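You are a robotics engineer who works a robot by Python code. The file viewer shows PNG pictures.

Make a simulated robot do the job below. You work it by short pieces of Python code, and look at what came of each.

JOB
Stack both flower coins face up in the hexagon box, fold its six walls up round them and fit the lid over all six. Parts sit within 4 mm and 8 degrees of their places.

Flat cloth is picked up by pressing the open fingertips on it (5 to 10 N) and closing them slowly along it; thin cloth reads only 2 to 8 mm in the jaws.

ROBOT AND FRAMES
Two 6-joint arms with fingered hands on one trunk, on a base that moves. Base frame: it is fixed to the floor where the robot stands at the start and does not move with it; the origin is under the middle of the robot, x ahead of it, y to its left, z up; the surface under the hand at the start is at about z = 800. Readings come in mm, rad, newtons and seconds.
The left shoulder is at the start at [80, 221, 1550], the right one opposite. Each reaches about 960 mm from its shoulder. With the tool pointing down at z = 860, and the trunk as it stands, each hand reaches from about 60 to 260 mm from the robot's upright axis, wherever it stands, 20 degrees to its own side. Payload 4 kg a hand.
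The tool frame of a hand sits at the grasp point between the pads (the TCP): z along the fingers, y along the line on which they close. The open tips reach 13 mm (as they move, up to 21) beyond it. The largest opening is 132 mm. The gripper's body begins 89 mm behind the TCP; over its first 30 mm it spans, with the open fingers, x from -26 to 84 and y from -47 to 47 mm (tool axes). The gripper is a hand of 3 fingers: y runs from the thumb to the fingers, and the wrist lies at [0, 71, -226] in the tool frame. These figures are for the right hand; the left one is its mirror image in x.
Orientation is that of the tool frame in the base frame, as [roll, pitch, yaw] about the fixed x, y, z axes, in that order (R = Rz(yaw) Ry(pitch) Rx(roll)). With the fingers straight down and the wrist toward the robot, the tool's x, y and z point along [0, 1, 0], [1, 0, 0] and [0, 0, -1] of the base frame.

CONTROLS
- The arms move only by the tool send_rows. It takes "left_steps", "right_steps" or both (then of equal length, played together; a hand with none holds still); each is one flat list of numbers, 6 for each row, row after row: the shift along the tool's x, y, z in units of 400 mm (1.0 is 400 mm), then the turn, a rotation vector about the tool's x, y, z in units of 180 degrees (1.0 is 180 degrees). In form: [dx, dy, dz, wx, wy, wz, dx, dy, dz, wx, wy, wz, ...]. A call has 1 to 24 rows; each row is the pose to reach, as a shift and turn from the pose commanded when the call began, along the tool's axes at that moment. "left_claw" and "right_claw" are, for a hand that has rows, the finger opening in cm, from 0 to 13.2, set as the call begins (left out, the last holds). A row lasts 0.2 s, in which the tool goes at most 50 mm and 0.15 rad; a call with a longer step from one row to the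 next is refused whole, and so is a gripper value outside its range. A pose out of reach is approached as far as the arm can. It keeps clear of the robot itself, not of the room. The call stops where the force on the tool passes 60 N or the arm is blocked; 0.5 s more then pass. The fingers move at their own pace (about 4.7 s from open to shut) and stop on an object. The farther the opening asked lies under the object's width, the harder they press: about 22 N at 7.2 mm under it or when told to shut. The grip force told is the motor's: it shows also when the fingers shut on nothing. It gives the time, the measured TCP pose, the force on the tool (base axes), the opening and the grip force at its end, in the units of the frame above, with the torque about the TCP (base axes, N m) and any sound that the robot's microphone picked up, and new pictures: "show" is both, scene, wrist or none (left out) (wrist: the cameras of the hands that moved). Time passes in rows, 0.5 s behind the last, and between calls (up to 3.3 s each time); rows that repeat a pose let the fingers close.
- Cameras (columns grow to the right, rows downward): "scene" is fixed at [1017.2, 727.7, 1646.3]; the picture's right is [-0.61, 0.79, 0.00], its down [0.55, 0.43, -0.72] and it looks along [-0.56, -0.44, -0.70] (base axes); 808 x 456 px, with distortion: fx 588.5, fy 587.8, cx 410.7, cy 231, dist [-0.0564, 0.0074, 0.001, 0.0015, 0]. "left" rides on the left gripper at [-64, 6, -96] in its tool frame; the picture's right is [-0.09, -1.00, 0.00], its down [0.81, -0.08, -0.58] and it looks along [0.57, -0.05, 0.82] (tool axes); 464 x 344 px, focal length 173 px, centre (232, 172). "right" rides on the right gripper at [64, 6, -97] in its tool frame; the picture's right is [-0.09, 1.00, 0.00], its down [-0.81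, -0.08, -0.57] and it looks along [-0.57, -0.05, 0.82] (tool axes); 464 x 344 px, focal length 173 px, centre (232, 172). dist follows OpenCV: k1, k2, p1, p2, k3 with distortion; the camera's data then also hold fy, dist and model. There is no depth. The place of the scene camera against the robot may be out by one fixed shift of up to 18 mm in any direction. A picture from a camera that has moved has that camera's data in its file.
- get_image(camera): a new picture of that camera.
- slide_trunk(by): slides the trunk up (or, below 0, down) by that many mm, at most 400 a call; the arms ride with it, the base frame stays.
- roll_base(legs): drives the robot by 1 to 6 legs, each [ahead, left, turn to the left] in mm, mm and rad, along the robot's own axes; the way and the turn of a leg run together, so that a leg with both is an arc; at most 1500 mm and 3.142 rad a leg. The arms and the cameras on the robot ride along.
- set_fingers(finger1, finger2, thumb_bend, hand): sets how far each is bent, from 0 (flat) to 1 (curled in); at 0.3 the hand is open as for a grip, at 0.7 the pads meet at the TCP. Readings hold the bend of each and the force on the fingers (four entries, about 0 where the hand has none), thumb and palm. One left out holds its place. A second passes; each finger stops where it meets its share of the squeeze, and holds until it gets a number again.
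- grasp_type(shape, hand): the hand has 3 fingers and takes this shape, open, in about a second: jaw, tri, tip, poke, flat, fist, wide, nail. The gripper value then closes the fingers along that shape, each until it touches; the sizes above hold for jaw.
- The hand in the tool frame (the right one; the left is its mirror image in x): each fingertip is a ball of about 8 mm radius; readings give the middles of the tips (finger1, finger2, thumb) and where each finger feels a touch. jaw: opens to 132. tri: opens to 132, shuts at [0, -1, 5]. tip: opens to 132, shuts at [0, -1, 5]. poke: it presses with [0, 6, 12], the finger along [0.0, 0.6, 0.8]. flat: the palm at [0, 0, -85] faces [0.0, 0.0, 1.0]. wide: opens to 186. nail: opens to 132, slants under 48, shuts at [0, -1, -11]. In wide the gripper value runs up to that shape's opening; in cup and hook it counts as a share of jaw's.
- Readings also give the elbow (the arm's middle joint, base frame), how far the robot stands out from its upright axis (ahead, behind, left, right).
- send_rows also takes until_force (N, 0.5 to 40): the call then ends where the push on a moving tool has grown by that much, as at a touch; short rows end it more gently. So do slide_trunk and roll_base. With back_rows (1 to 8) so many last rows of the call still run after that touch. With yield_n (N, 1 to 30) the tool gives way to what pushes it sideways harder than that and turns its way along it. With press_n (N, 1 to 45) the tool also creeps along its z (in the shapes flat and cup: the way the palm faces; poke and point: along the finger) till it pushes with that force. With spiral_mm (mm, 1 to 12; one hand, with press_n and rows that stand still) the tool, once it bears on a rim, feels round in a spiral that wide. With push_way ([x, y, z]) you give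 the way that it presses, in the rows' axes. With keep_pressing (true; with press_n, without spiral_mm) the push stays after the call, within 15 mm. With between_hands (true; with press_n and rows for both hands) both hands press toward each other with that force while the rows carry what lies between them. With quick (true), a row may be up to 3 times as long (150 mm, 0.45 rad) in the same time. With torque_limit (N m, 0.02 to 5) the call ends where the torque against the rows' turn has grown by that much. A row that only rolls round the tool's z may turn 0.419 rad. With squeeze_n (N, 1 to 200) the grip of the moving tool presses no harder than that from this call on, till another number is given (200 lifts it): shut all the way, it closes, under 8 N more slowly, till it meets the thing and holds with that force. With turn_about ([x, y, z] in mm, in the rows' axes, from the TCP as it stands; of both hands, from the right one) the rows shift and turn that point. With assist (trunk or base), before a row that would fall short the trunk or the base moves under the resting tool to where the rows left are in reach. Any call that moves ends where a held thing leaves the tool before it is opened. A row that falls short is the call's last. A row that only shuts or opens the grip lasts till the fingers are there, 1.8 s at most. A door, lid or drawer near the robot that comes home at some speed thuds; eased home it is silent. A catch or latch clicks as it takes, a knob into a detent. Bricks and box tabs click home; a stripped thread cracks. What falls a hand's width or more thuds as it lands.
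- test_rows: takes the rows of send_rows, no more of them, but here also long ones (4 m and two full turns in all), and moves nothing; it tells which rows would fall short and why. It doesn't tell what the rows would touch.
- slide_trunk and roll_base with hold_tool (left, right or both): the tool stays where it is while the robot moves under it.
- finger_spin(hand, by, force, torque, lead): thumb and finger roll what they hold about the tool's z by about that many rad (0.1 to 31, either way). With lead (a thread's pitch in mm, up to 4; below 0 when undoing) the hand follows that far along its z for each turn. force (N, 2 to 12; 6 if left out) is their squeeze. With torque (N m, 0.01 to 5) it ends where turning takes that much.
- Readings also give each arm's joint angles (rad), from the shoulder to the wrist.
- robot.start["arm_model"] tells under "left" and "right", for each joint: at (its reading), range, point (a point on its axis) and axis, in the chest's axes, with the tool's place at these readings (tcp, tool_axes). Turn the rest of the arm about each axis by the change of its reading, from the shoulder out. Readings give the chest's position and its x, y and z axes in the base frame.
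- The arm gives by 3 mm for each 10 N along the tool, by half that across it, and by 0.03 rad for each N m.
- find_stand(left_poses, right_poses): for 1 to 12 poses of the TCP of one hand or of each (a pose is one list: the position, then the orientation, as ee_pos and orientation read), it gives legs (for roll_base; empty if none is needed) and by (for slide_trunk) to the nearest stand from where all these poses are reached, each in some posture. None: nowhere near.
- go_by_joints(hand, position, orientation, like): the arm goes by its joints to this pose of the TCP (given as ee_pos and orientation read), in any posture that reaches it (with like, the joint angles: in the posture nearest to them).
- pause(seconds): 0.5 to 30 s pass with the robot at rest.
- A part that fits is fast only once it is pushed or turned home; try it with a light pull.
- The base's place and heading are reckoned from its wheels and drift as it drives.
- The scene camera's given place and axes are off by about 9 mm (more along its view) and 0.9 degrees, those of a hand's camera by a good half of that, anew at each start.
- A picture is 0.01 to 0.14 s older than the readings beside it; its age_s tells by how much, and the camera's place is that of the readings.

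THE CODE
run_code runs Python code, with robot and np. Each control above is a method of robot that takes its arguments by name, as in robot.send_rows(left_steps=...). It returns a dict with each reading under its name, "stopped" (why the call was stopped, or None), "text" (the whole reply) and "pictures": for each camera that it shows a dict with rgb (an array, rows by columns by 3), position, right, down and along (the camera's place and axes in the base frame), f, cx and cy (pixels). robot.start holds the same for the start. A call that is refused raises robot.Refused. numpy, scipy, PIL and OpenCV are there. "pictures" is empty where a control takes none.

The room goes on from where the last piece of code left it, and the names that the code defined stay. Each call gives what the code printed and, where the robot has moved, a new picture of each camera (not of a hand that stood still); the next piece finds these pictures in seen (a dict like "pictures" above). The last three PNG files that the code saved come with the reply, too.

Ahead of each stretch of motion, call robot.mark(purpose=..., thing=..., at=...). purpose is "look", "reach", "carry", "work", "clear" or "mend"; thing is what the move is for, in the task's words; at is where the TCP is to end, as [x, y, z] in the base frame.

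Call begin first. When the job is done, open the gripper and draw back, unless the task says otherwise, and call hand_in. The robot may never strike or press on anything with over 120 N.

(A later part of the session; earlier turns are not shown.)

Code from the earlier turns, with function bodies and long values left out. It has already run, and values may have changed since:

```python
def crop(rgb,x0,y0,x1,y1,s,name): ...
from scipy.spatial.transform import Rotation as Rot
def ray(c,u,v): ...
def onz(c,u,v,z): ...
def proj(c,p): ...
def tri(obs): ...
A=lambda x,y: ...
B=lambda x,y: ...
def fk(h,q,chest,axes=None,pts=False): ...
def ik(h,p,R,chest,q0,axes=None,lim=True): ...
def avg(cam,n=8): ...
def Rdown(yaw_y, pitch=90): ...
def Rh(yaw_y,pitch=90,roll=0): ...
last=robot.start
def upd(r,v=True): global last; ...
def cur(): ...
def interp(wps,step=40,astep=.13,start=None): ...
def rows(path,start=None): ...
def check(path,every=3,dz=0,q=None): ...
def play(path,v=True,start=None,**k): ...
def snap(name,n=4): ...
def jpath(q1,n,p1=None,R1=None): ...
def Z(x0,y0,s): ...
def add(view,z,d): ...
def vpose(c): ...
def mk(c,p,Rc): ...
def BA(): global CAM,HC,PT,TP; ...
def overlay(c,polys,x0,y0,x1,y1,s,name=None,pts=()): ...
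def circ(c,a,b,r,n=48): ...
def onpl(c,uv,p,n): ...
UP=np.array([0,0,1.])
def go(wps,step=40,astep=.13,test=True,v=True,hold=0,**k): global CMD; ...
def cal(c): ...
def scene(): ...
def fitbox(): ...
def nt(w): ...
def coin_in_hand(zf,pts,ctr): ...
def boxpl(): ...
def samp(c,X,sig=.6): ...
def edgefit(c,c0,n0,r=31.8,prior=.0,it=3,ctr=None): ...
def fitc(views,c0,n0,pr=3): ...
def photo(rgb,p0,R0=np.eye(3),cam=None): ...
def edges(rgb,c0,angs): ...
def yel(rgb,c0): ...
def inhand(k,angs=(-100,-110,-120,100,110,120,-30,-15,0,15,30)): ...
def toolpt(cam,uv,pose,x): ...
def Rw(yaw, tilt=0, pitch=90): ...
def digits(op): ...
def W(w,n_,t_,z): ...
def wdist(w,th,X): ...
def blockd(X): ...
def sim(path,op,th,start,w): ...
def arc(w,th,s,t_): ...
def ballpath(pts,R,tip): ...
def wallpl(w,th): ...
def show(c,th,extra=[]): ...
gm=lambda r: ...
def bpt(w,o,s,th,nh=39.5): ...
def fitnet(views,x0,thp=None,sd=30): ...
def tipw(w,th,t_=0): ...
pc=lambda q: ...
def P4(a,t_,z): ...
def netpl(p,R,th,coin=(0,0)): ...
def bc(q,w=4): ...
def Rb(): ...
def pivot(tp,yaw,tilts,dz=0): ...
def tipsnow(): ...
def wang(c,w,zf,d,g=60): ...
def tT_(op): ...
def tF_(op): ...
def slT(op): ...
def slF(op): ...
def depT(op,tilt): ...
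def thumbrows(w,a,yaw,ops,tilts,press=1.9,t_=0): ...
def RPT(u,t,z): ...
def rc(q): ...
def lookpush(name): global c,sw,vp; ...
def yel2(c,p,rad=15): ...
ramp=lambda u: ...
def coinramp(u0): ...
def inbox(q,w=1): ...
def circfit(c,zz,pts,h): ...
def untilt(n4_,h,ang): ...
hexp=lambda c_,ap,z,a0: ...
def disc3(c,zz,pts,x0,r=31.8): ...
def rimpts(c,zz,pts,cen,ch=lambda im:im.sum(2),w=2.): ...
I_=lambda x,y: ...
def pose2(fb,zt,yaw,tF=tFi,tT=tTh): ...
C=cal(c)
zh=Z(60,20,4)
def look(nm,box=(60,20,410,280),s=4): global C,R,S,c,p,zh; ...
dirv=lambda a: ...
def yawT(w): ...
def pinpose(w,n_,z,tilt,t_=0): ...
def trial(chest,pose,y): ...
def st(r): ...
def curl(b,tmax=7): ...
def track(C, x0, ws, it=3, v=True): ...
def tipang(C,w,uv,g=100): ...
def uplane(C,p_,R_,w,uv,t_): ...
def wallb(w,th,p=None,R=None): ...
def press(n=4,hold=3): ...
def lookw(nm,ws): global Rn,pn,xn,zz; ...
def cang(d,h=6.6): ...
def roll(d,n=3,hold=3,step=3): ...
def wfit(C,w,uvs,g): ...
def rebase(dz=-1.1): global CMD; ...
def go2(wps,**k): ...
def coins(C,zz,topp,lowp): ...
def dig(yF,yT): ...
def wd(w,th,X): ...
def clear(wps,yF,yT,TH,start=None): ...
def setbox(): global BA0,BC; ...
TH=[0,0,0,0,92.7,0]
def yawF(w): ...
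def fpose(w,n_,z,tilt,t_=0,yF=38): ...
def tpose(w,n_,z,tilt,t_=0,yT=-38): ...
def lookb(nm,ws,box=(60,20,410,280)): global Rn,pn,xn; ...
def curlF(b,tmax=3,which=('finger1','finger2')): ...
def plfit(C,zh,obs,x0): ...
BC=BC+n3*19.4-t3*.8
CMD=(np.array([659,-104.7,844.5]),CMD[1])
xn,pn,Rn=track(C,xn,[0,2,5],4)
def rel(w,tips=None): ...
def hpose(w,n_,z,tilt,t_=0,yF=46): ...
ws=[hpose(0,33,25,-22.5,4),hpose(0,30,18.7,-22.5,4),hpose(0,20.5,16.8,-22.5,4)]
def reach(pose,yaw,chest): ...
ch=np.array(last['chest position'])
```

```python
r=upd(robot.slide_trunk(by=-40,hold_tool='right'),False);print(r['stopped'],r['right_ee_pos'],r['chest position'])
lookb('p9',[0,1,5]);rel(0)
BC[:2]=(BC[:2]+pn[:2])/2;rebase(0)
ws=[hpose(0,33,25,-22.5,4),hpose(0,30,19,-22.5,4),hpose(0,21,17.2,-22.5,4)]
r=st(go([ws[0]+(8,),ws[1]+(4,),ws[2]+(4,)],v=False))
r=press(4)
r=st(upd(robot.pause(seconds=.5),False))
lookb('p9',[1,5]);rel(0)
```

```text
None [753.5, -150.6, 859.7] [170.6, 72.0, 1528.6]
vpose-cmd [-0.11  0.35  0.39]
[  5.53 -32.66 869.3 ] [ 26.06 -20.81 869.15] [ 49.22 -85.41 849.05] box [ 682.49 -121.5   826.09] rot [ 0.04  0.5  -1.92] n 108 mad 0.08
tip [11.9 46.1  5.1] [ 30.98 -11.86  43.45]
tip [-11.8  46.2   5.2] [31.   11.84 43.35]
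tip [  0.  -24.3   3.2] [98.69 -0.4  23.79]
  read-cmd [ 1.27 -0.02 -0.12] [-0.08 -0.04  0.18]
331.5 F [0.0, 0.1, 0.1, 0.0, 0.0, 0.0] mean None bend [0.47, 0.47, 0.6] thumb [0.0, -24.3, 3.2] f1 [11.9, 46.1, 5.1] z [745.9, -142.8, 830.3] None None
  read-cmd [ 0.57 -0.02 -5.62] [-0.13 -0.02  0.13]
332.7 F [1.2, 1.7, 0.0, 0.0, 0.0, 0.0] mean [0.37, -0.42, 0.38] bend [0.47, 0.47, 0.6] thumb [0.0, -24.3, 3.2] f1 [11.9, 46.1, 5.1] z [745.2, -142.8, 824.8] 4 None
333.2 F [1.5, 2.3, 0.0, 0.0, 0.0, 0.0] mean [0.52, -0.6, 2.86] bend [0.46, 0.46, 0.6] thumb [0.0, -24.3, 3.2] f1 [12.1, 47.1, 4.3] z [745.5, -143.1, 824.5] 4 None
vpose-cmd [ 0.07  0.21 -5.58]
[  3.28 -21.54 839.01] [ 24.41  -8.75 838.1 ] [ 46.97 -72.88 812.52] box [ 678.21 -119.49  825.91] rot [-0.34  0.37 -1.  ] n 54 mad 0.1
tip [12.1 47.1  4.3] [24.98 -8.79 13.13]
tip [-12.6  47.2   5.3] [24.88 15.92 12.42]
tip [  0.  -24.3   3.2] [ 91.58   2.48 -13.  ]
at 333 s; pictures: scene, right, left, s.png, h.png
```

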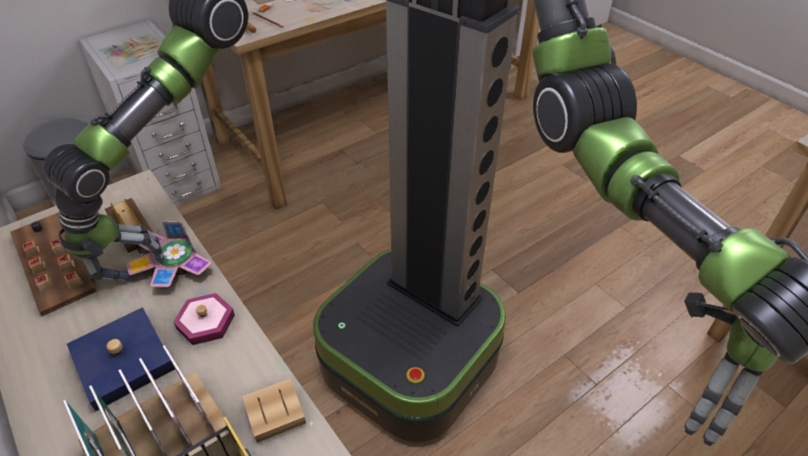

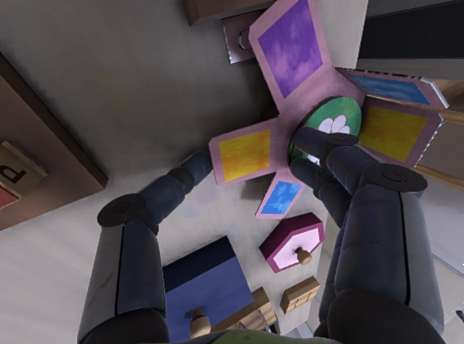

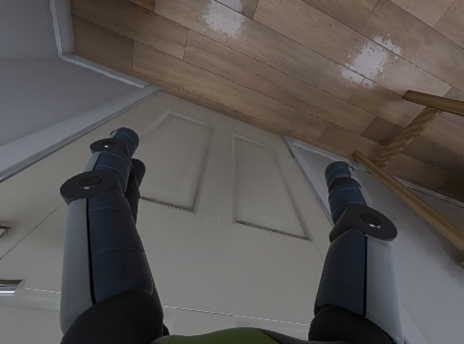

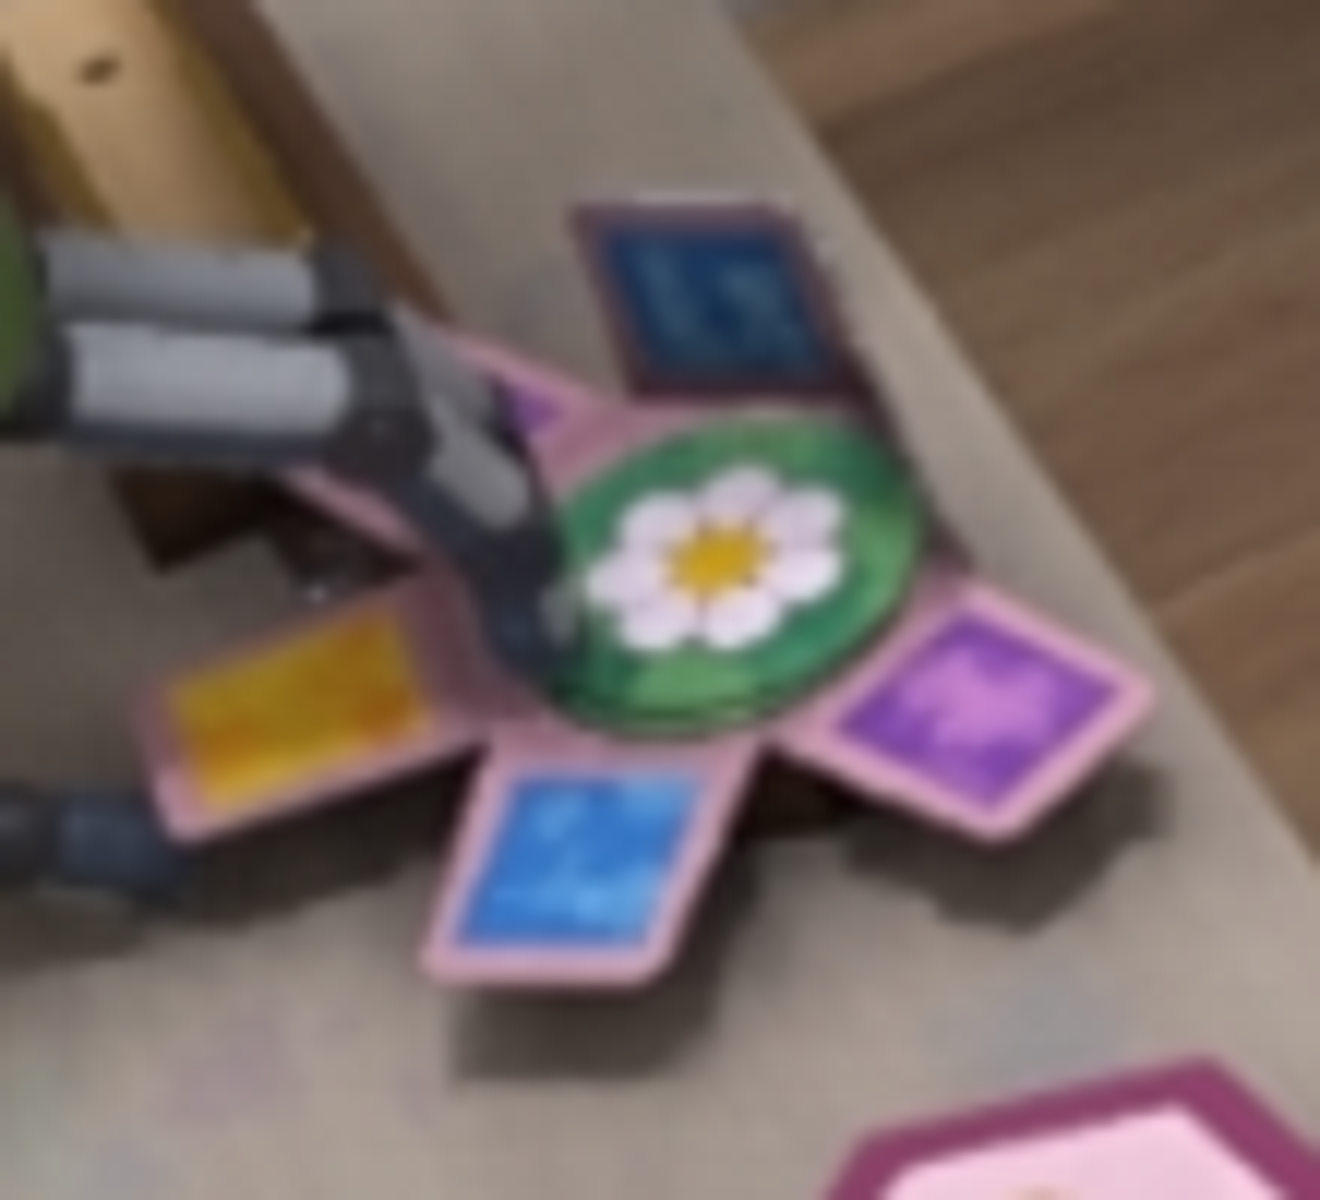

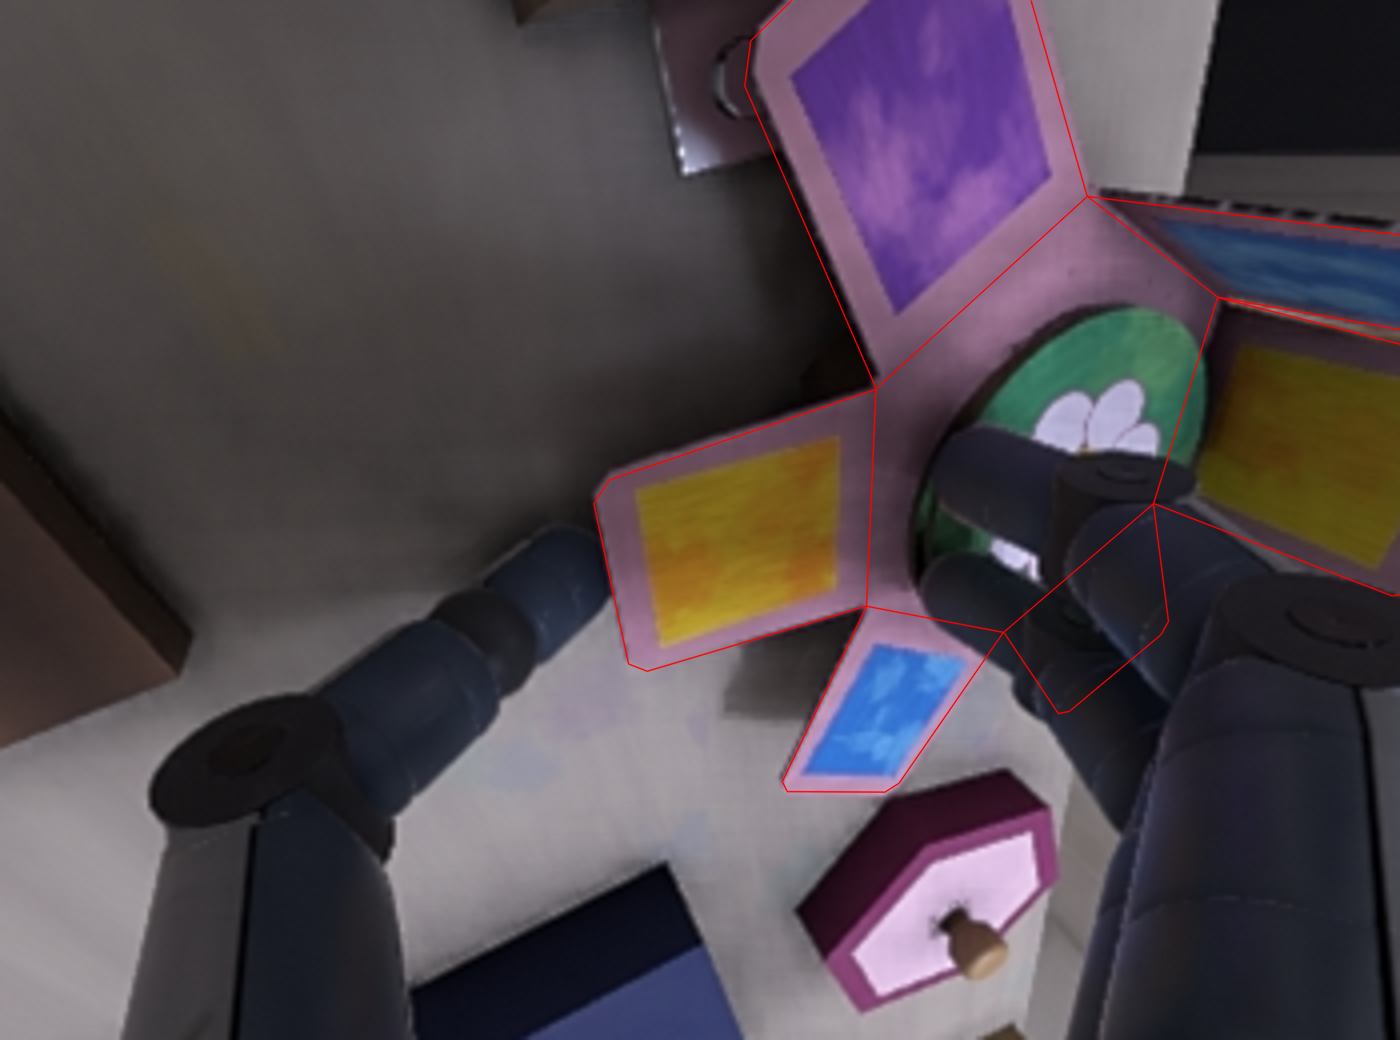

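```python
robot.mark(purpose='work',thing='wall of the hexagon box',at=CMD[0].tolist())
r=curl(.88,2)
lookb('q0',[1,5]);rel(0)
```

```text
334.4 F [1.4, 2.2, 0.0, 0.0, 0.5, 0.0] mean [0.31, 0.05, 3.47] bend [0.46, 0.46, 0.97] thumb [0.5, 20.1, -18.5] f1 [12.1, 47.1, 4.3] z [745.6, -143.2, 824.3] None None
335.0 F [1.4, 2.2, 0.0, 0.0, 0.5, 0.0] mean [0.56, -0.13, 3.24] bend [0.46, 0.46, 0.97] thumb [-0.1, 21.5, -19.3] f1 [12.1, 47.1, 4.3] z [745.6, -143.2, 824.3] None None
335.5 F [1.4, 2.1, 0.1, 0.0, 0.6, 0.1] mean [0.41, -0.02, 3.3] bend [0.46, 0.46, 0.97] thumb [-0.1, 21.5, -19.3] f1 [12.1, 47.1, 4.3] z [745.6, -143.2, 824.3] None None
336.0 F [1.5, 2.3, 0.0, 0.0, 0.6, 0.0] mean [0.51, -0.02, 3.43] bend [0.46, 0.46, 0.97] thumb [-0.1, 21.5, -19.3] f1 [12.1, 47.1, 4.3] z [745.6, -143.2, 824.3] None None
336.5 F [1.3, 2.2, 0.0, 0.0, 0.4, 0.0] mean [0.25, -0.03, 3.05] bend [0.46, 0.46, 0.97] thumb [-0.1, 21.5, -19.3] f1 [12.1, 47.1, 4.3] z [745.6, -143.2, 824.3] None None
vpose-cmd [ 0.11  0.06 -5.78]
[  3.22 -21.68 838.82] [ 24.35  -8.89 837.92] [ 30.18 -43.87 850.73] box [ 677.36 -119.47  826.08] rot [-0.09  0.42 -1.56] n 53 mad 0.05
tip [12.1 47.1  4.3] [25.92 -8.32 12.87]
tip [-12.6  47.2   5.3] [25.58 16.38 12.06]
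tip [ -0.1  21.5 -19.3] [58.62  3.66 25.03]
at 336 s; pictures: scene, right, s.png, h.png
```

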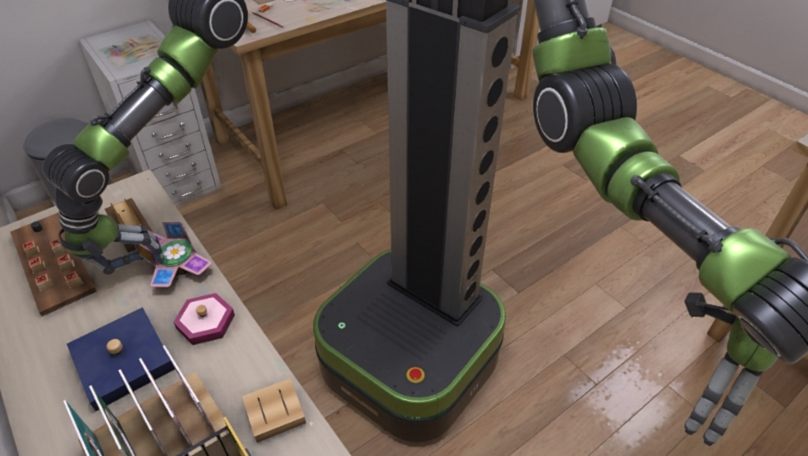

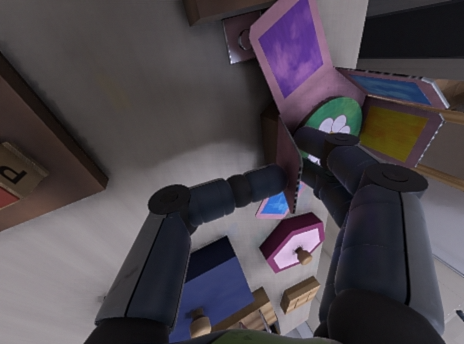

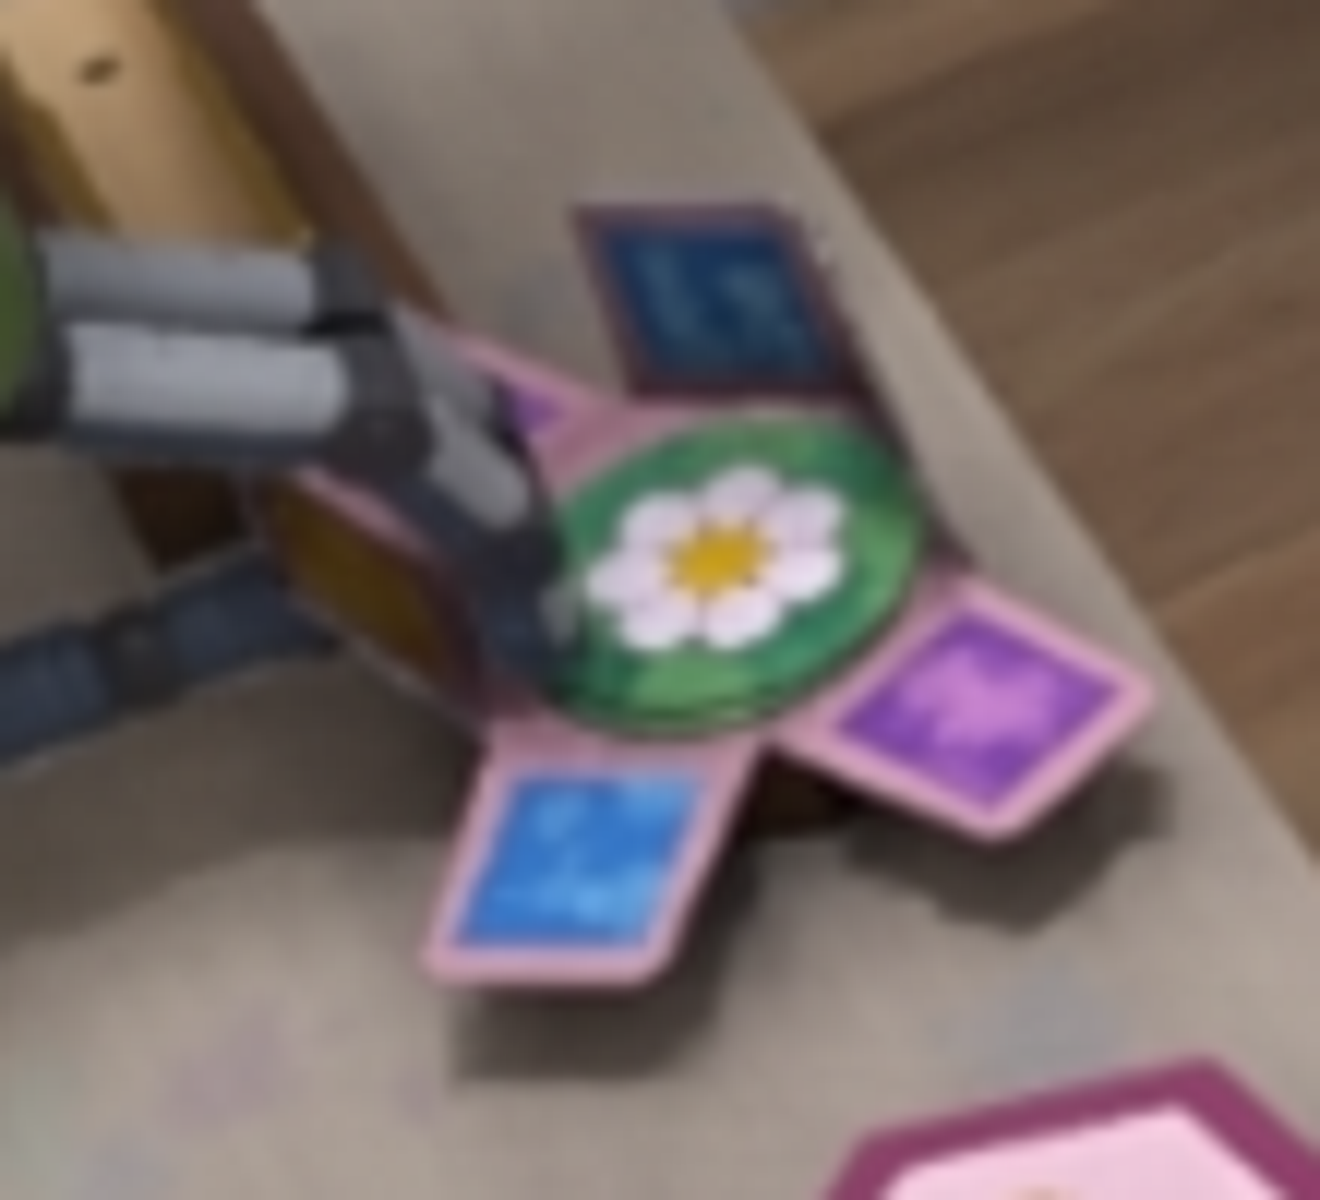

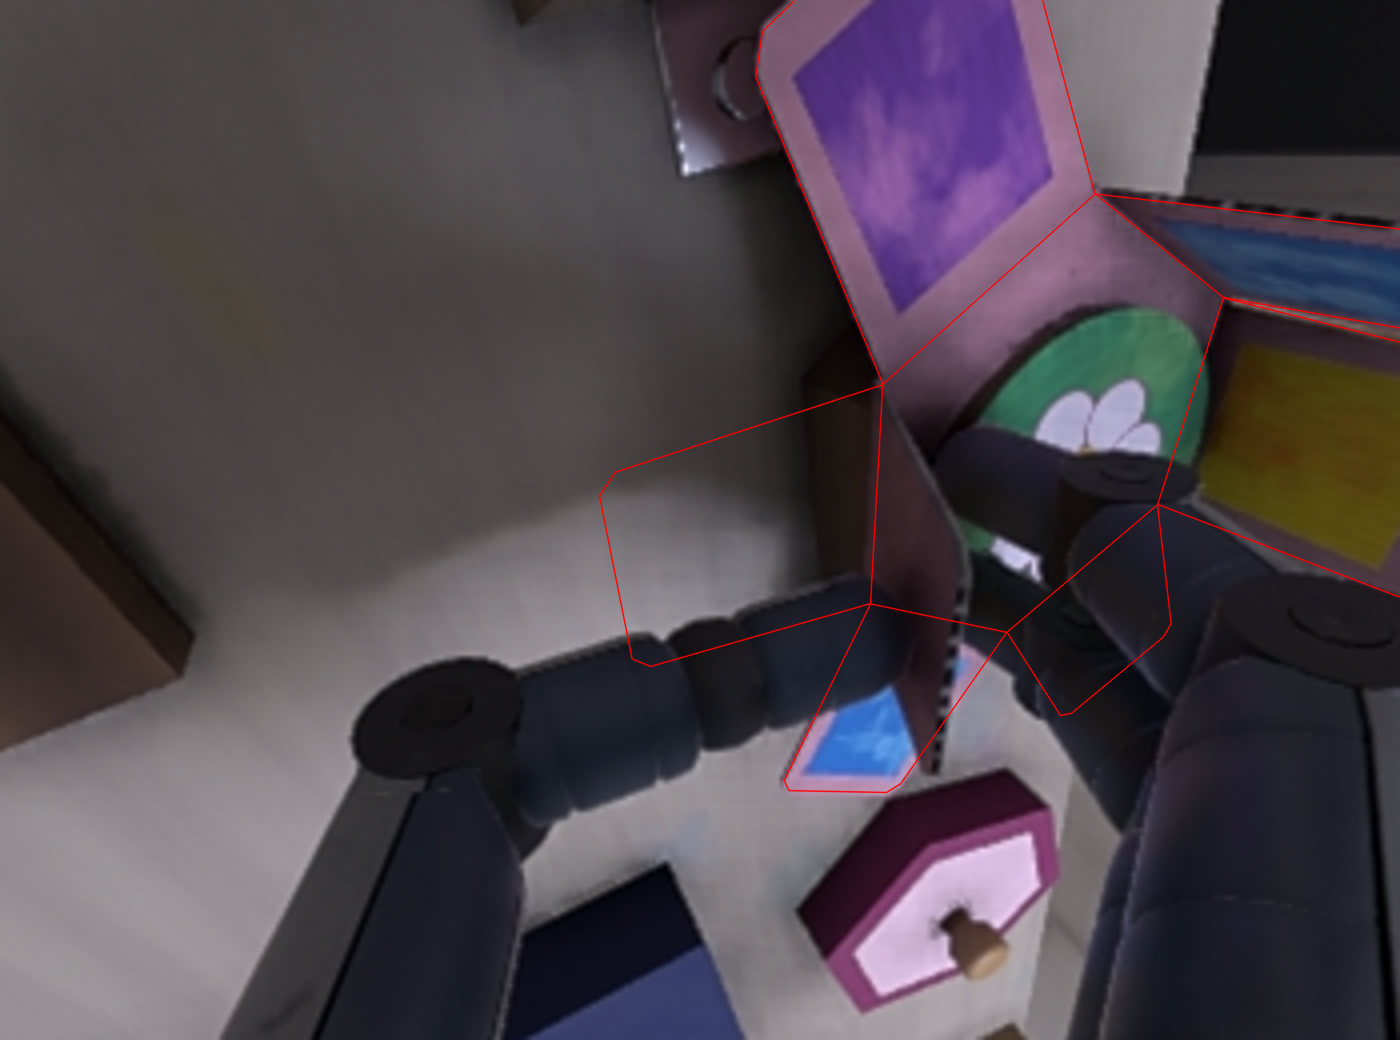

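```python
print(tipang(C,0,zh(947,680),66))
depth=lambda s:max(7.8,10.2*np.cos(np.radians(s-46)))
def rollF(d,yF=46.5,s0=3,n=4,hold=2,drag=0):
    tb=np.array([0,yF,5.]);b0=CMD[0]+CMD[1]@tb;h=CMD[1][:,1]*[1,1,0];h/=np.linalg.norm(h);k=int(np.ceil(abs(d)/3));wps=[]
    for i in range(1,k+1):
        a=d*i/k;Ri=CMD[1]@Rot.from_euler('x',a,degrees=True).as_matrix();wps.append((b0+h*(8*np.radians(a)+drag*i/k)+UP*.6*(depth(s0+a)-depth(s0))-Ri@tb,Ri))
    return st(go(wps,hold=hold,v=False,press_n=n,keep_pressing=True,push_way=(CMD[1].T@-UP).tolist()))
r=rollF(29)
xn[6]=90
lookb('q1',[1,5]);rel(0)
```

```text
65.4
  read-cmd [ 2.91  2.24 -5.58] [0.64 0.66 0.13]
339.5 F [8.1, 7.1, 0.1, 0.0, 0.4, 0.0] mean [-0.5, -0.46, 14.28] bend [0.47, 0.47, 0.88] thumb [0.1, 14.5, -11.3] f1 [12.5, 45.5, 5.1] z [744.5, -139.3, 849.5] 4 None
vpose-cmd [ 2.54  1.47 -5.67]
[  4.2  -19.72 839.75] [ 24.84  -7.28 839.75] [ 29.49 -38.82 859.22] box [ 678.62 -118.91  827.04] rot [-0.13  0.19 -1.74] n 61 mad 0.09
tip [12.5 45.5  5.1] [23.84 -7.39 12.74]
tip [-11.6  45.9   5.2] [23.49 16.71 12.83]
tip [  0.1  14.5 -11.3] [53.03  4.79 32.32]
at 340 s; pictures: scene, right, s.png, h.png
```

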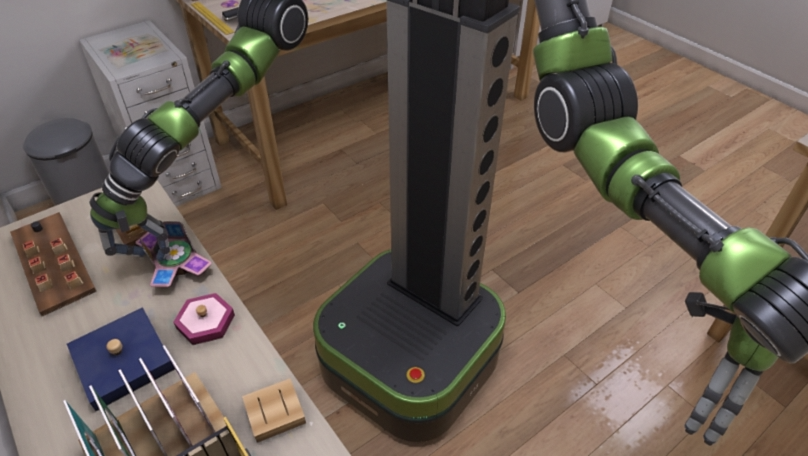

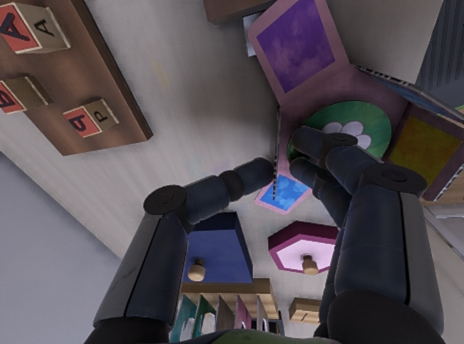

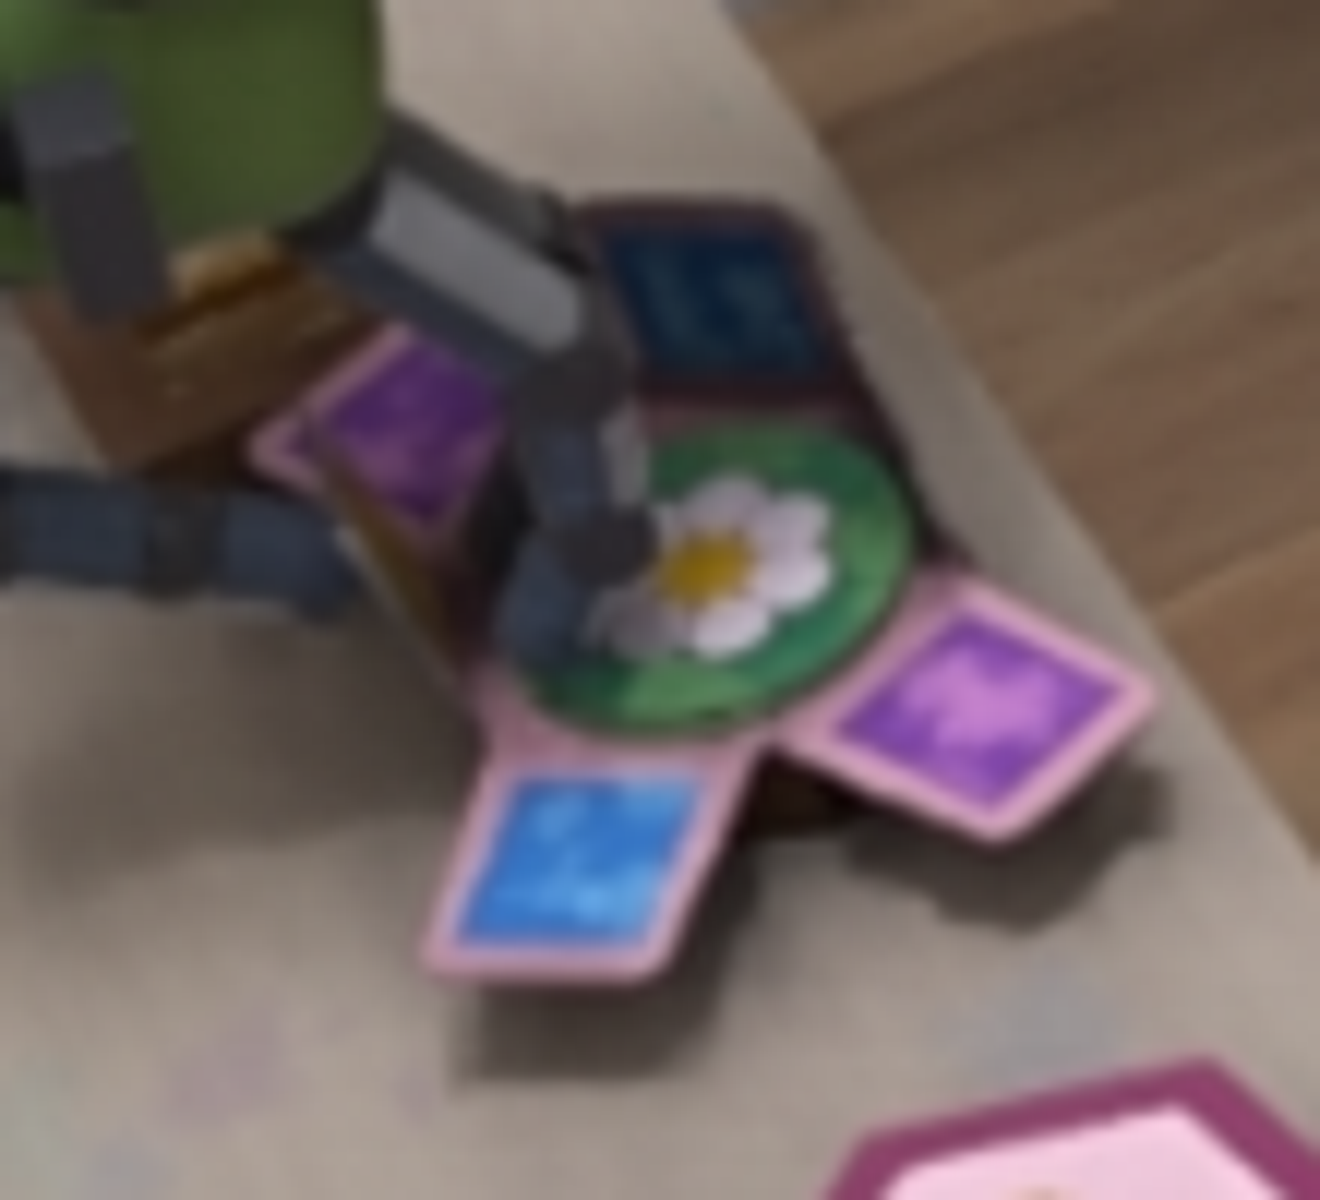

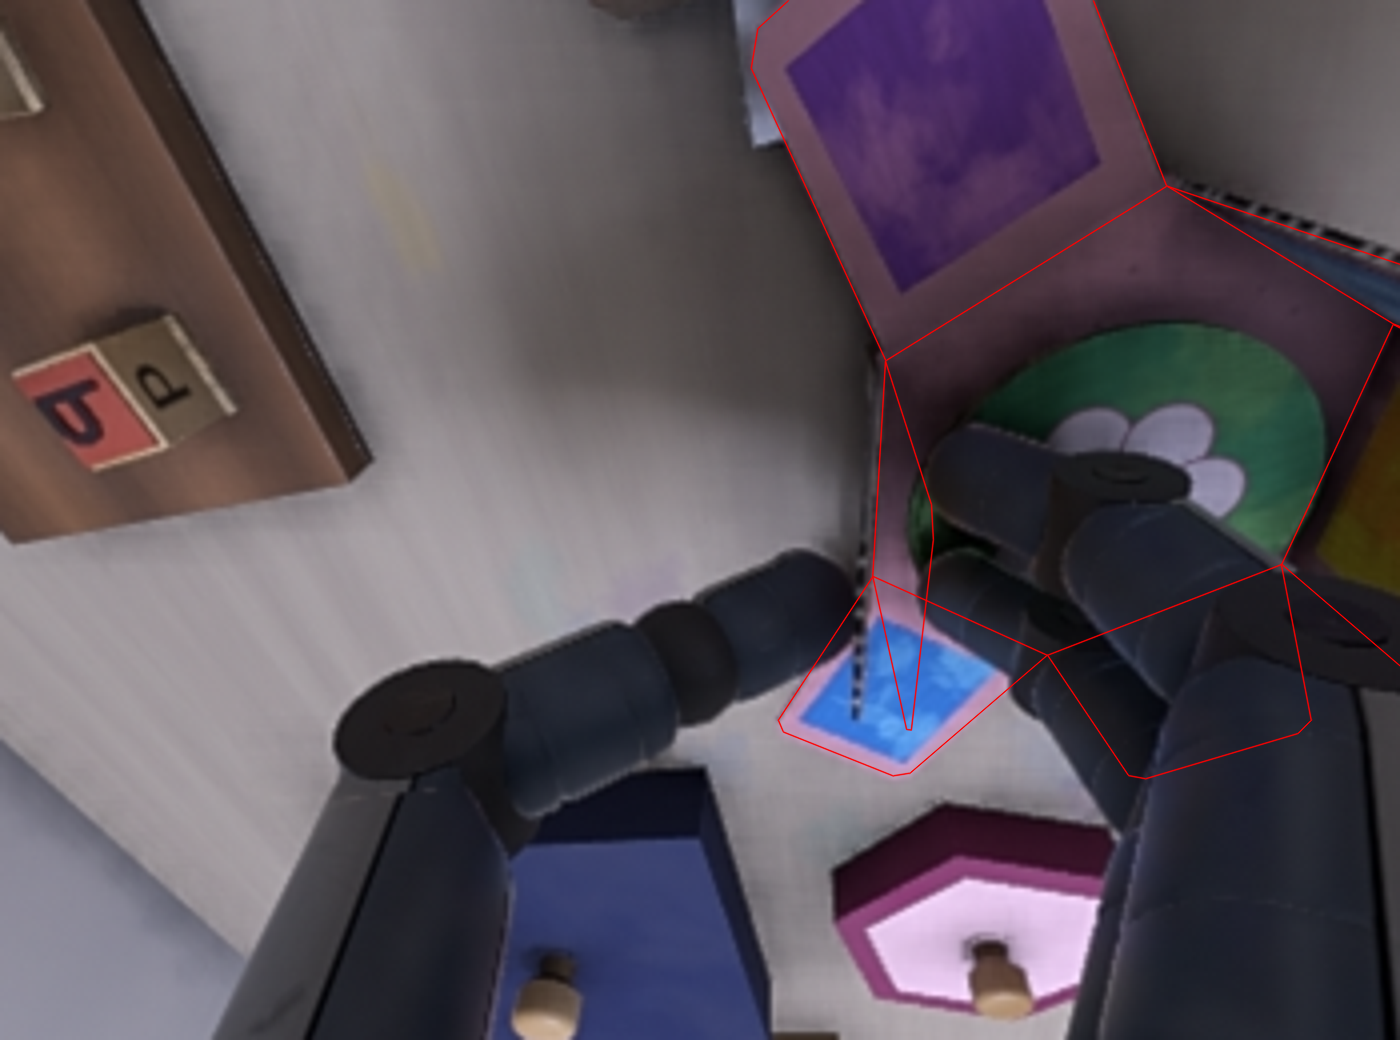

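```python
r=st(upd(robot.pause(seconds=1),False))
r=st(upd(robot.set_fingers(thumb_bend=1.0,hand='right'),False))
r=st(upd(robot.pause(seconds=3.5),False))
lookb('q2',[1,5]);rel(0);import shutil;shutil.copy('h.png','a.png')
r=st(upd(robot.set_fingers(thumb_bend=.52,hand='right'),False))
xn[6]=55
lookb('q3',[1,5]);rel(0)
```

```text
340.7 F [3.6, 4.1, 0.0, 0.1, 0.4, 0.1] mean [1.2, 0.3, 9.63] bend [0.48, 0.47, 0.88] thumb [0.1, 14.5, -11.3] f1 [11.7, 44.8, 5.8] z [741.9, -140.8, 849.7] 4 None
341.7 F [2.8, 3.1, 0.1, 0.0, 0.1, 0.0] mean [1.43, -0.05, 6.12] bend [0.48, 0.48, 1.0] thumb [-0.4, 29.8, -29.6] f1 [11.7, 44.8, 5.8] z [742.4, -139.8, 850.0] None None
345.3 F [3.0, 3.4, 0.0, 0.0, 0.0, 0.0] mean [0.39, 0.17, 6.12] bend [0.47, 0.47, 1.0] thumb [-0.2, 28.5, -28.4] f1 [11.7, 44.8, 5.8] z [741.9, -139.7, 850.0] None None
vpose-cmd [-0.51  1.41 -5.46]
[  2.86 -18.21 839.08] [ 22.1   -5.94 839.76] [ 19.38 -23.2  874.85] box [ 677.85 -119.18  826.65] rot [-0.12  0.09 -1.89] n 30 mad 0.08
tip [11.7 44.8  5.8] [22.51 -7.17 12.43]
tip [-11.1  45.7   5.1] [21.53 15.63 13.16]
tip [ -0.2  28.5 -28.4] [35.08  4.53 48.23]
346.6 F [3.0, 3.2, 0.1, 0.0, 0.0, 0.0] mean [0.13, -0.03, 6.38] bend [0.47, 0.47, 0.62] thumb [0.7, -23.7, 5.3] f1 [11.7, 44.8, 5.8] z [741.9, -139.7, 850.0] None None
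vpose-cmd [-0.51  1.41 -5.46]
[  2.86 -18.2  839.09] [ 22.1   -5.93 839.76] [ 46.48 -71.59 846.85] box [ 677.89 -119.19  826.46] rot [-0.28  0.16 -1.89] n 63 mad 0.07
tip [11.7 44.8  5.8] [22.47 -7.21 12.61]
tip [-11.1  45.7   5.1] [21.49 15.58 13.41]
tip [  0.7 -23.7   5.3] [90.52  3.76 20.48]
at 347 s; pictures: scene, right, a.png, s.png, h.png
```

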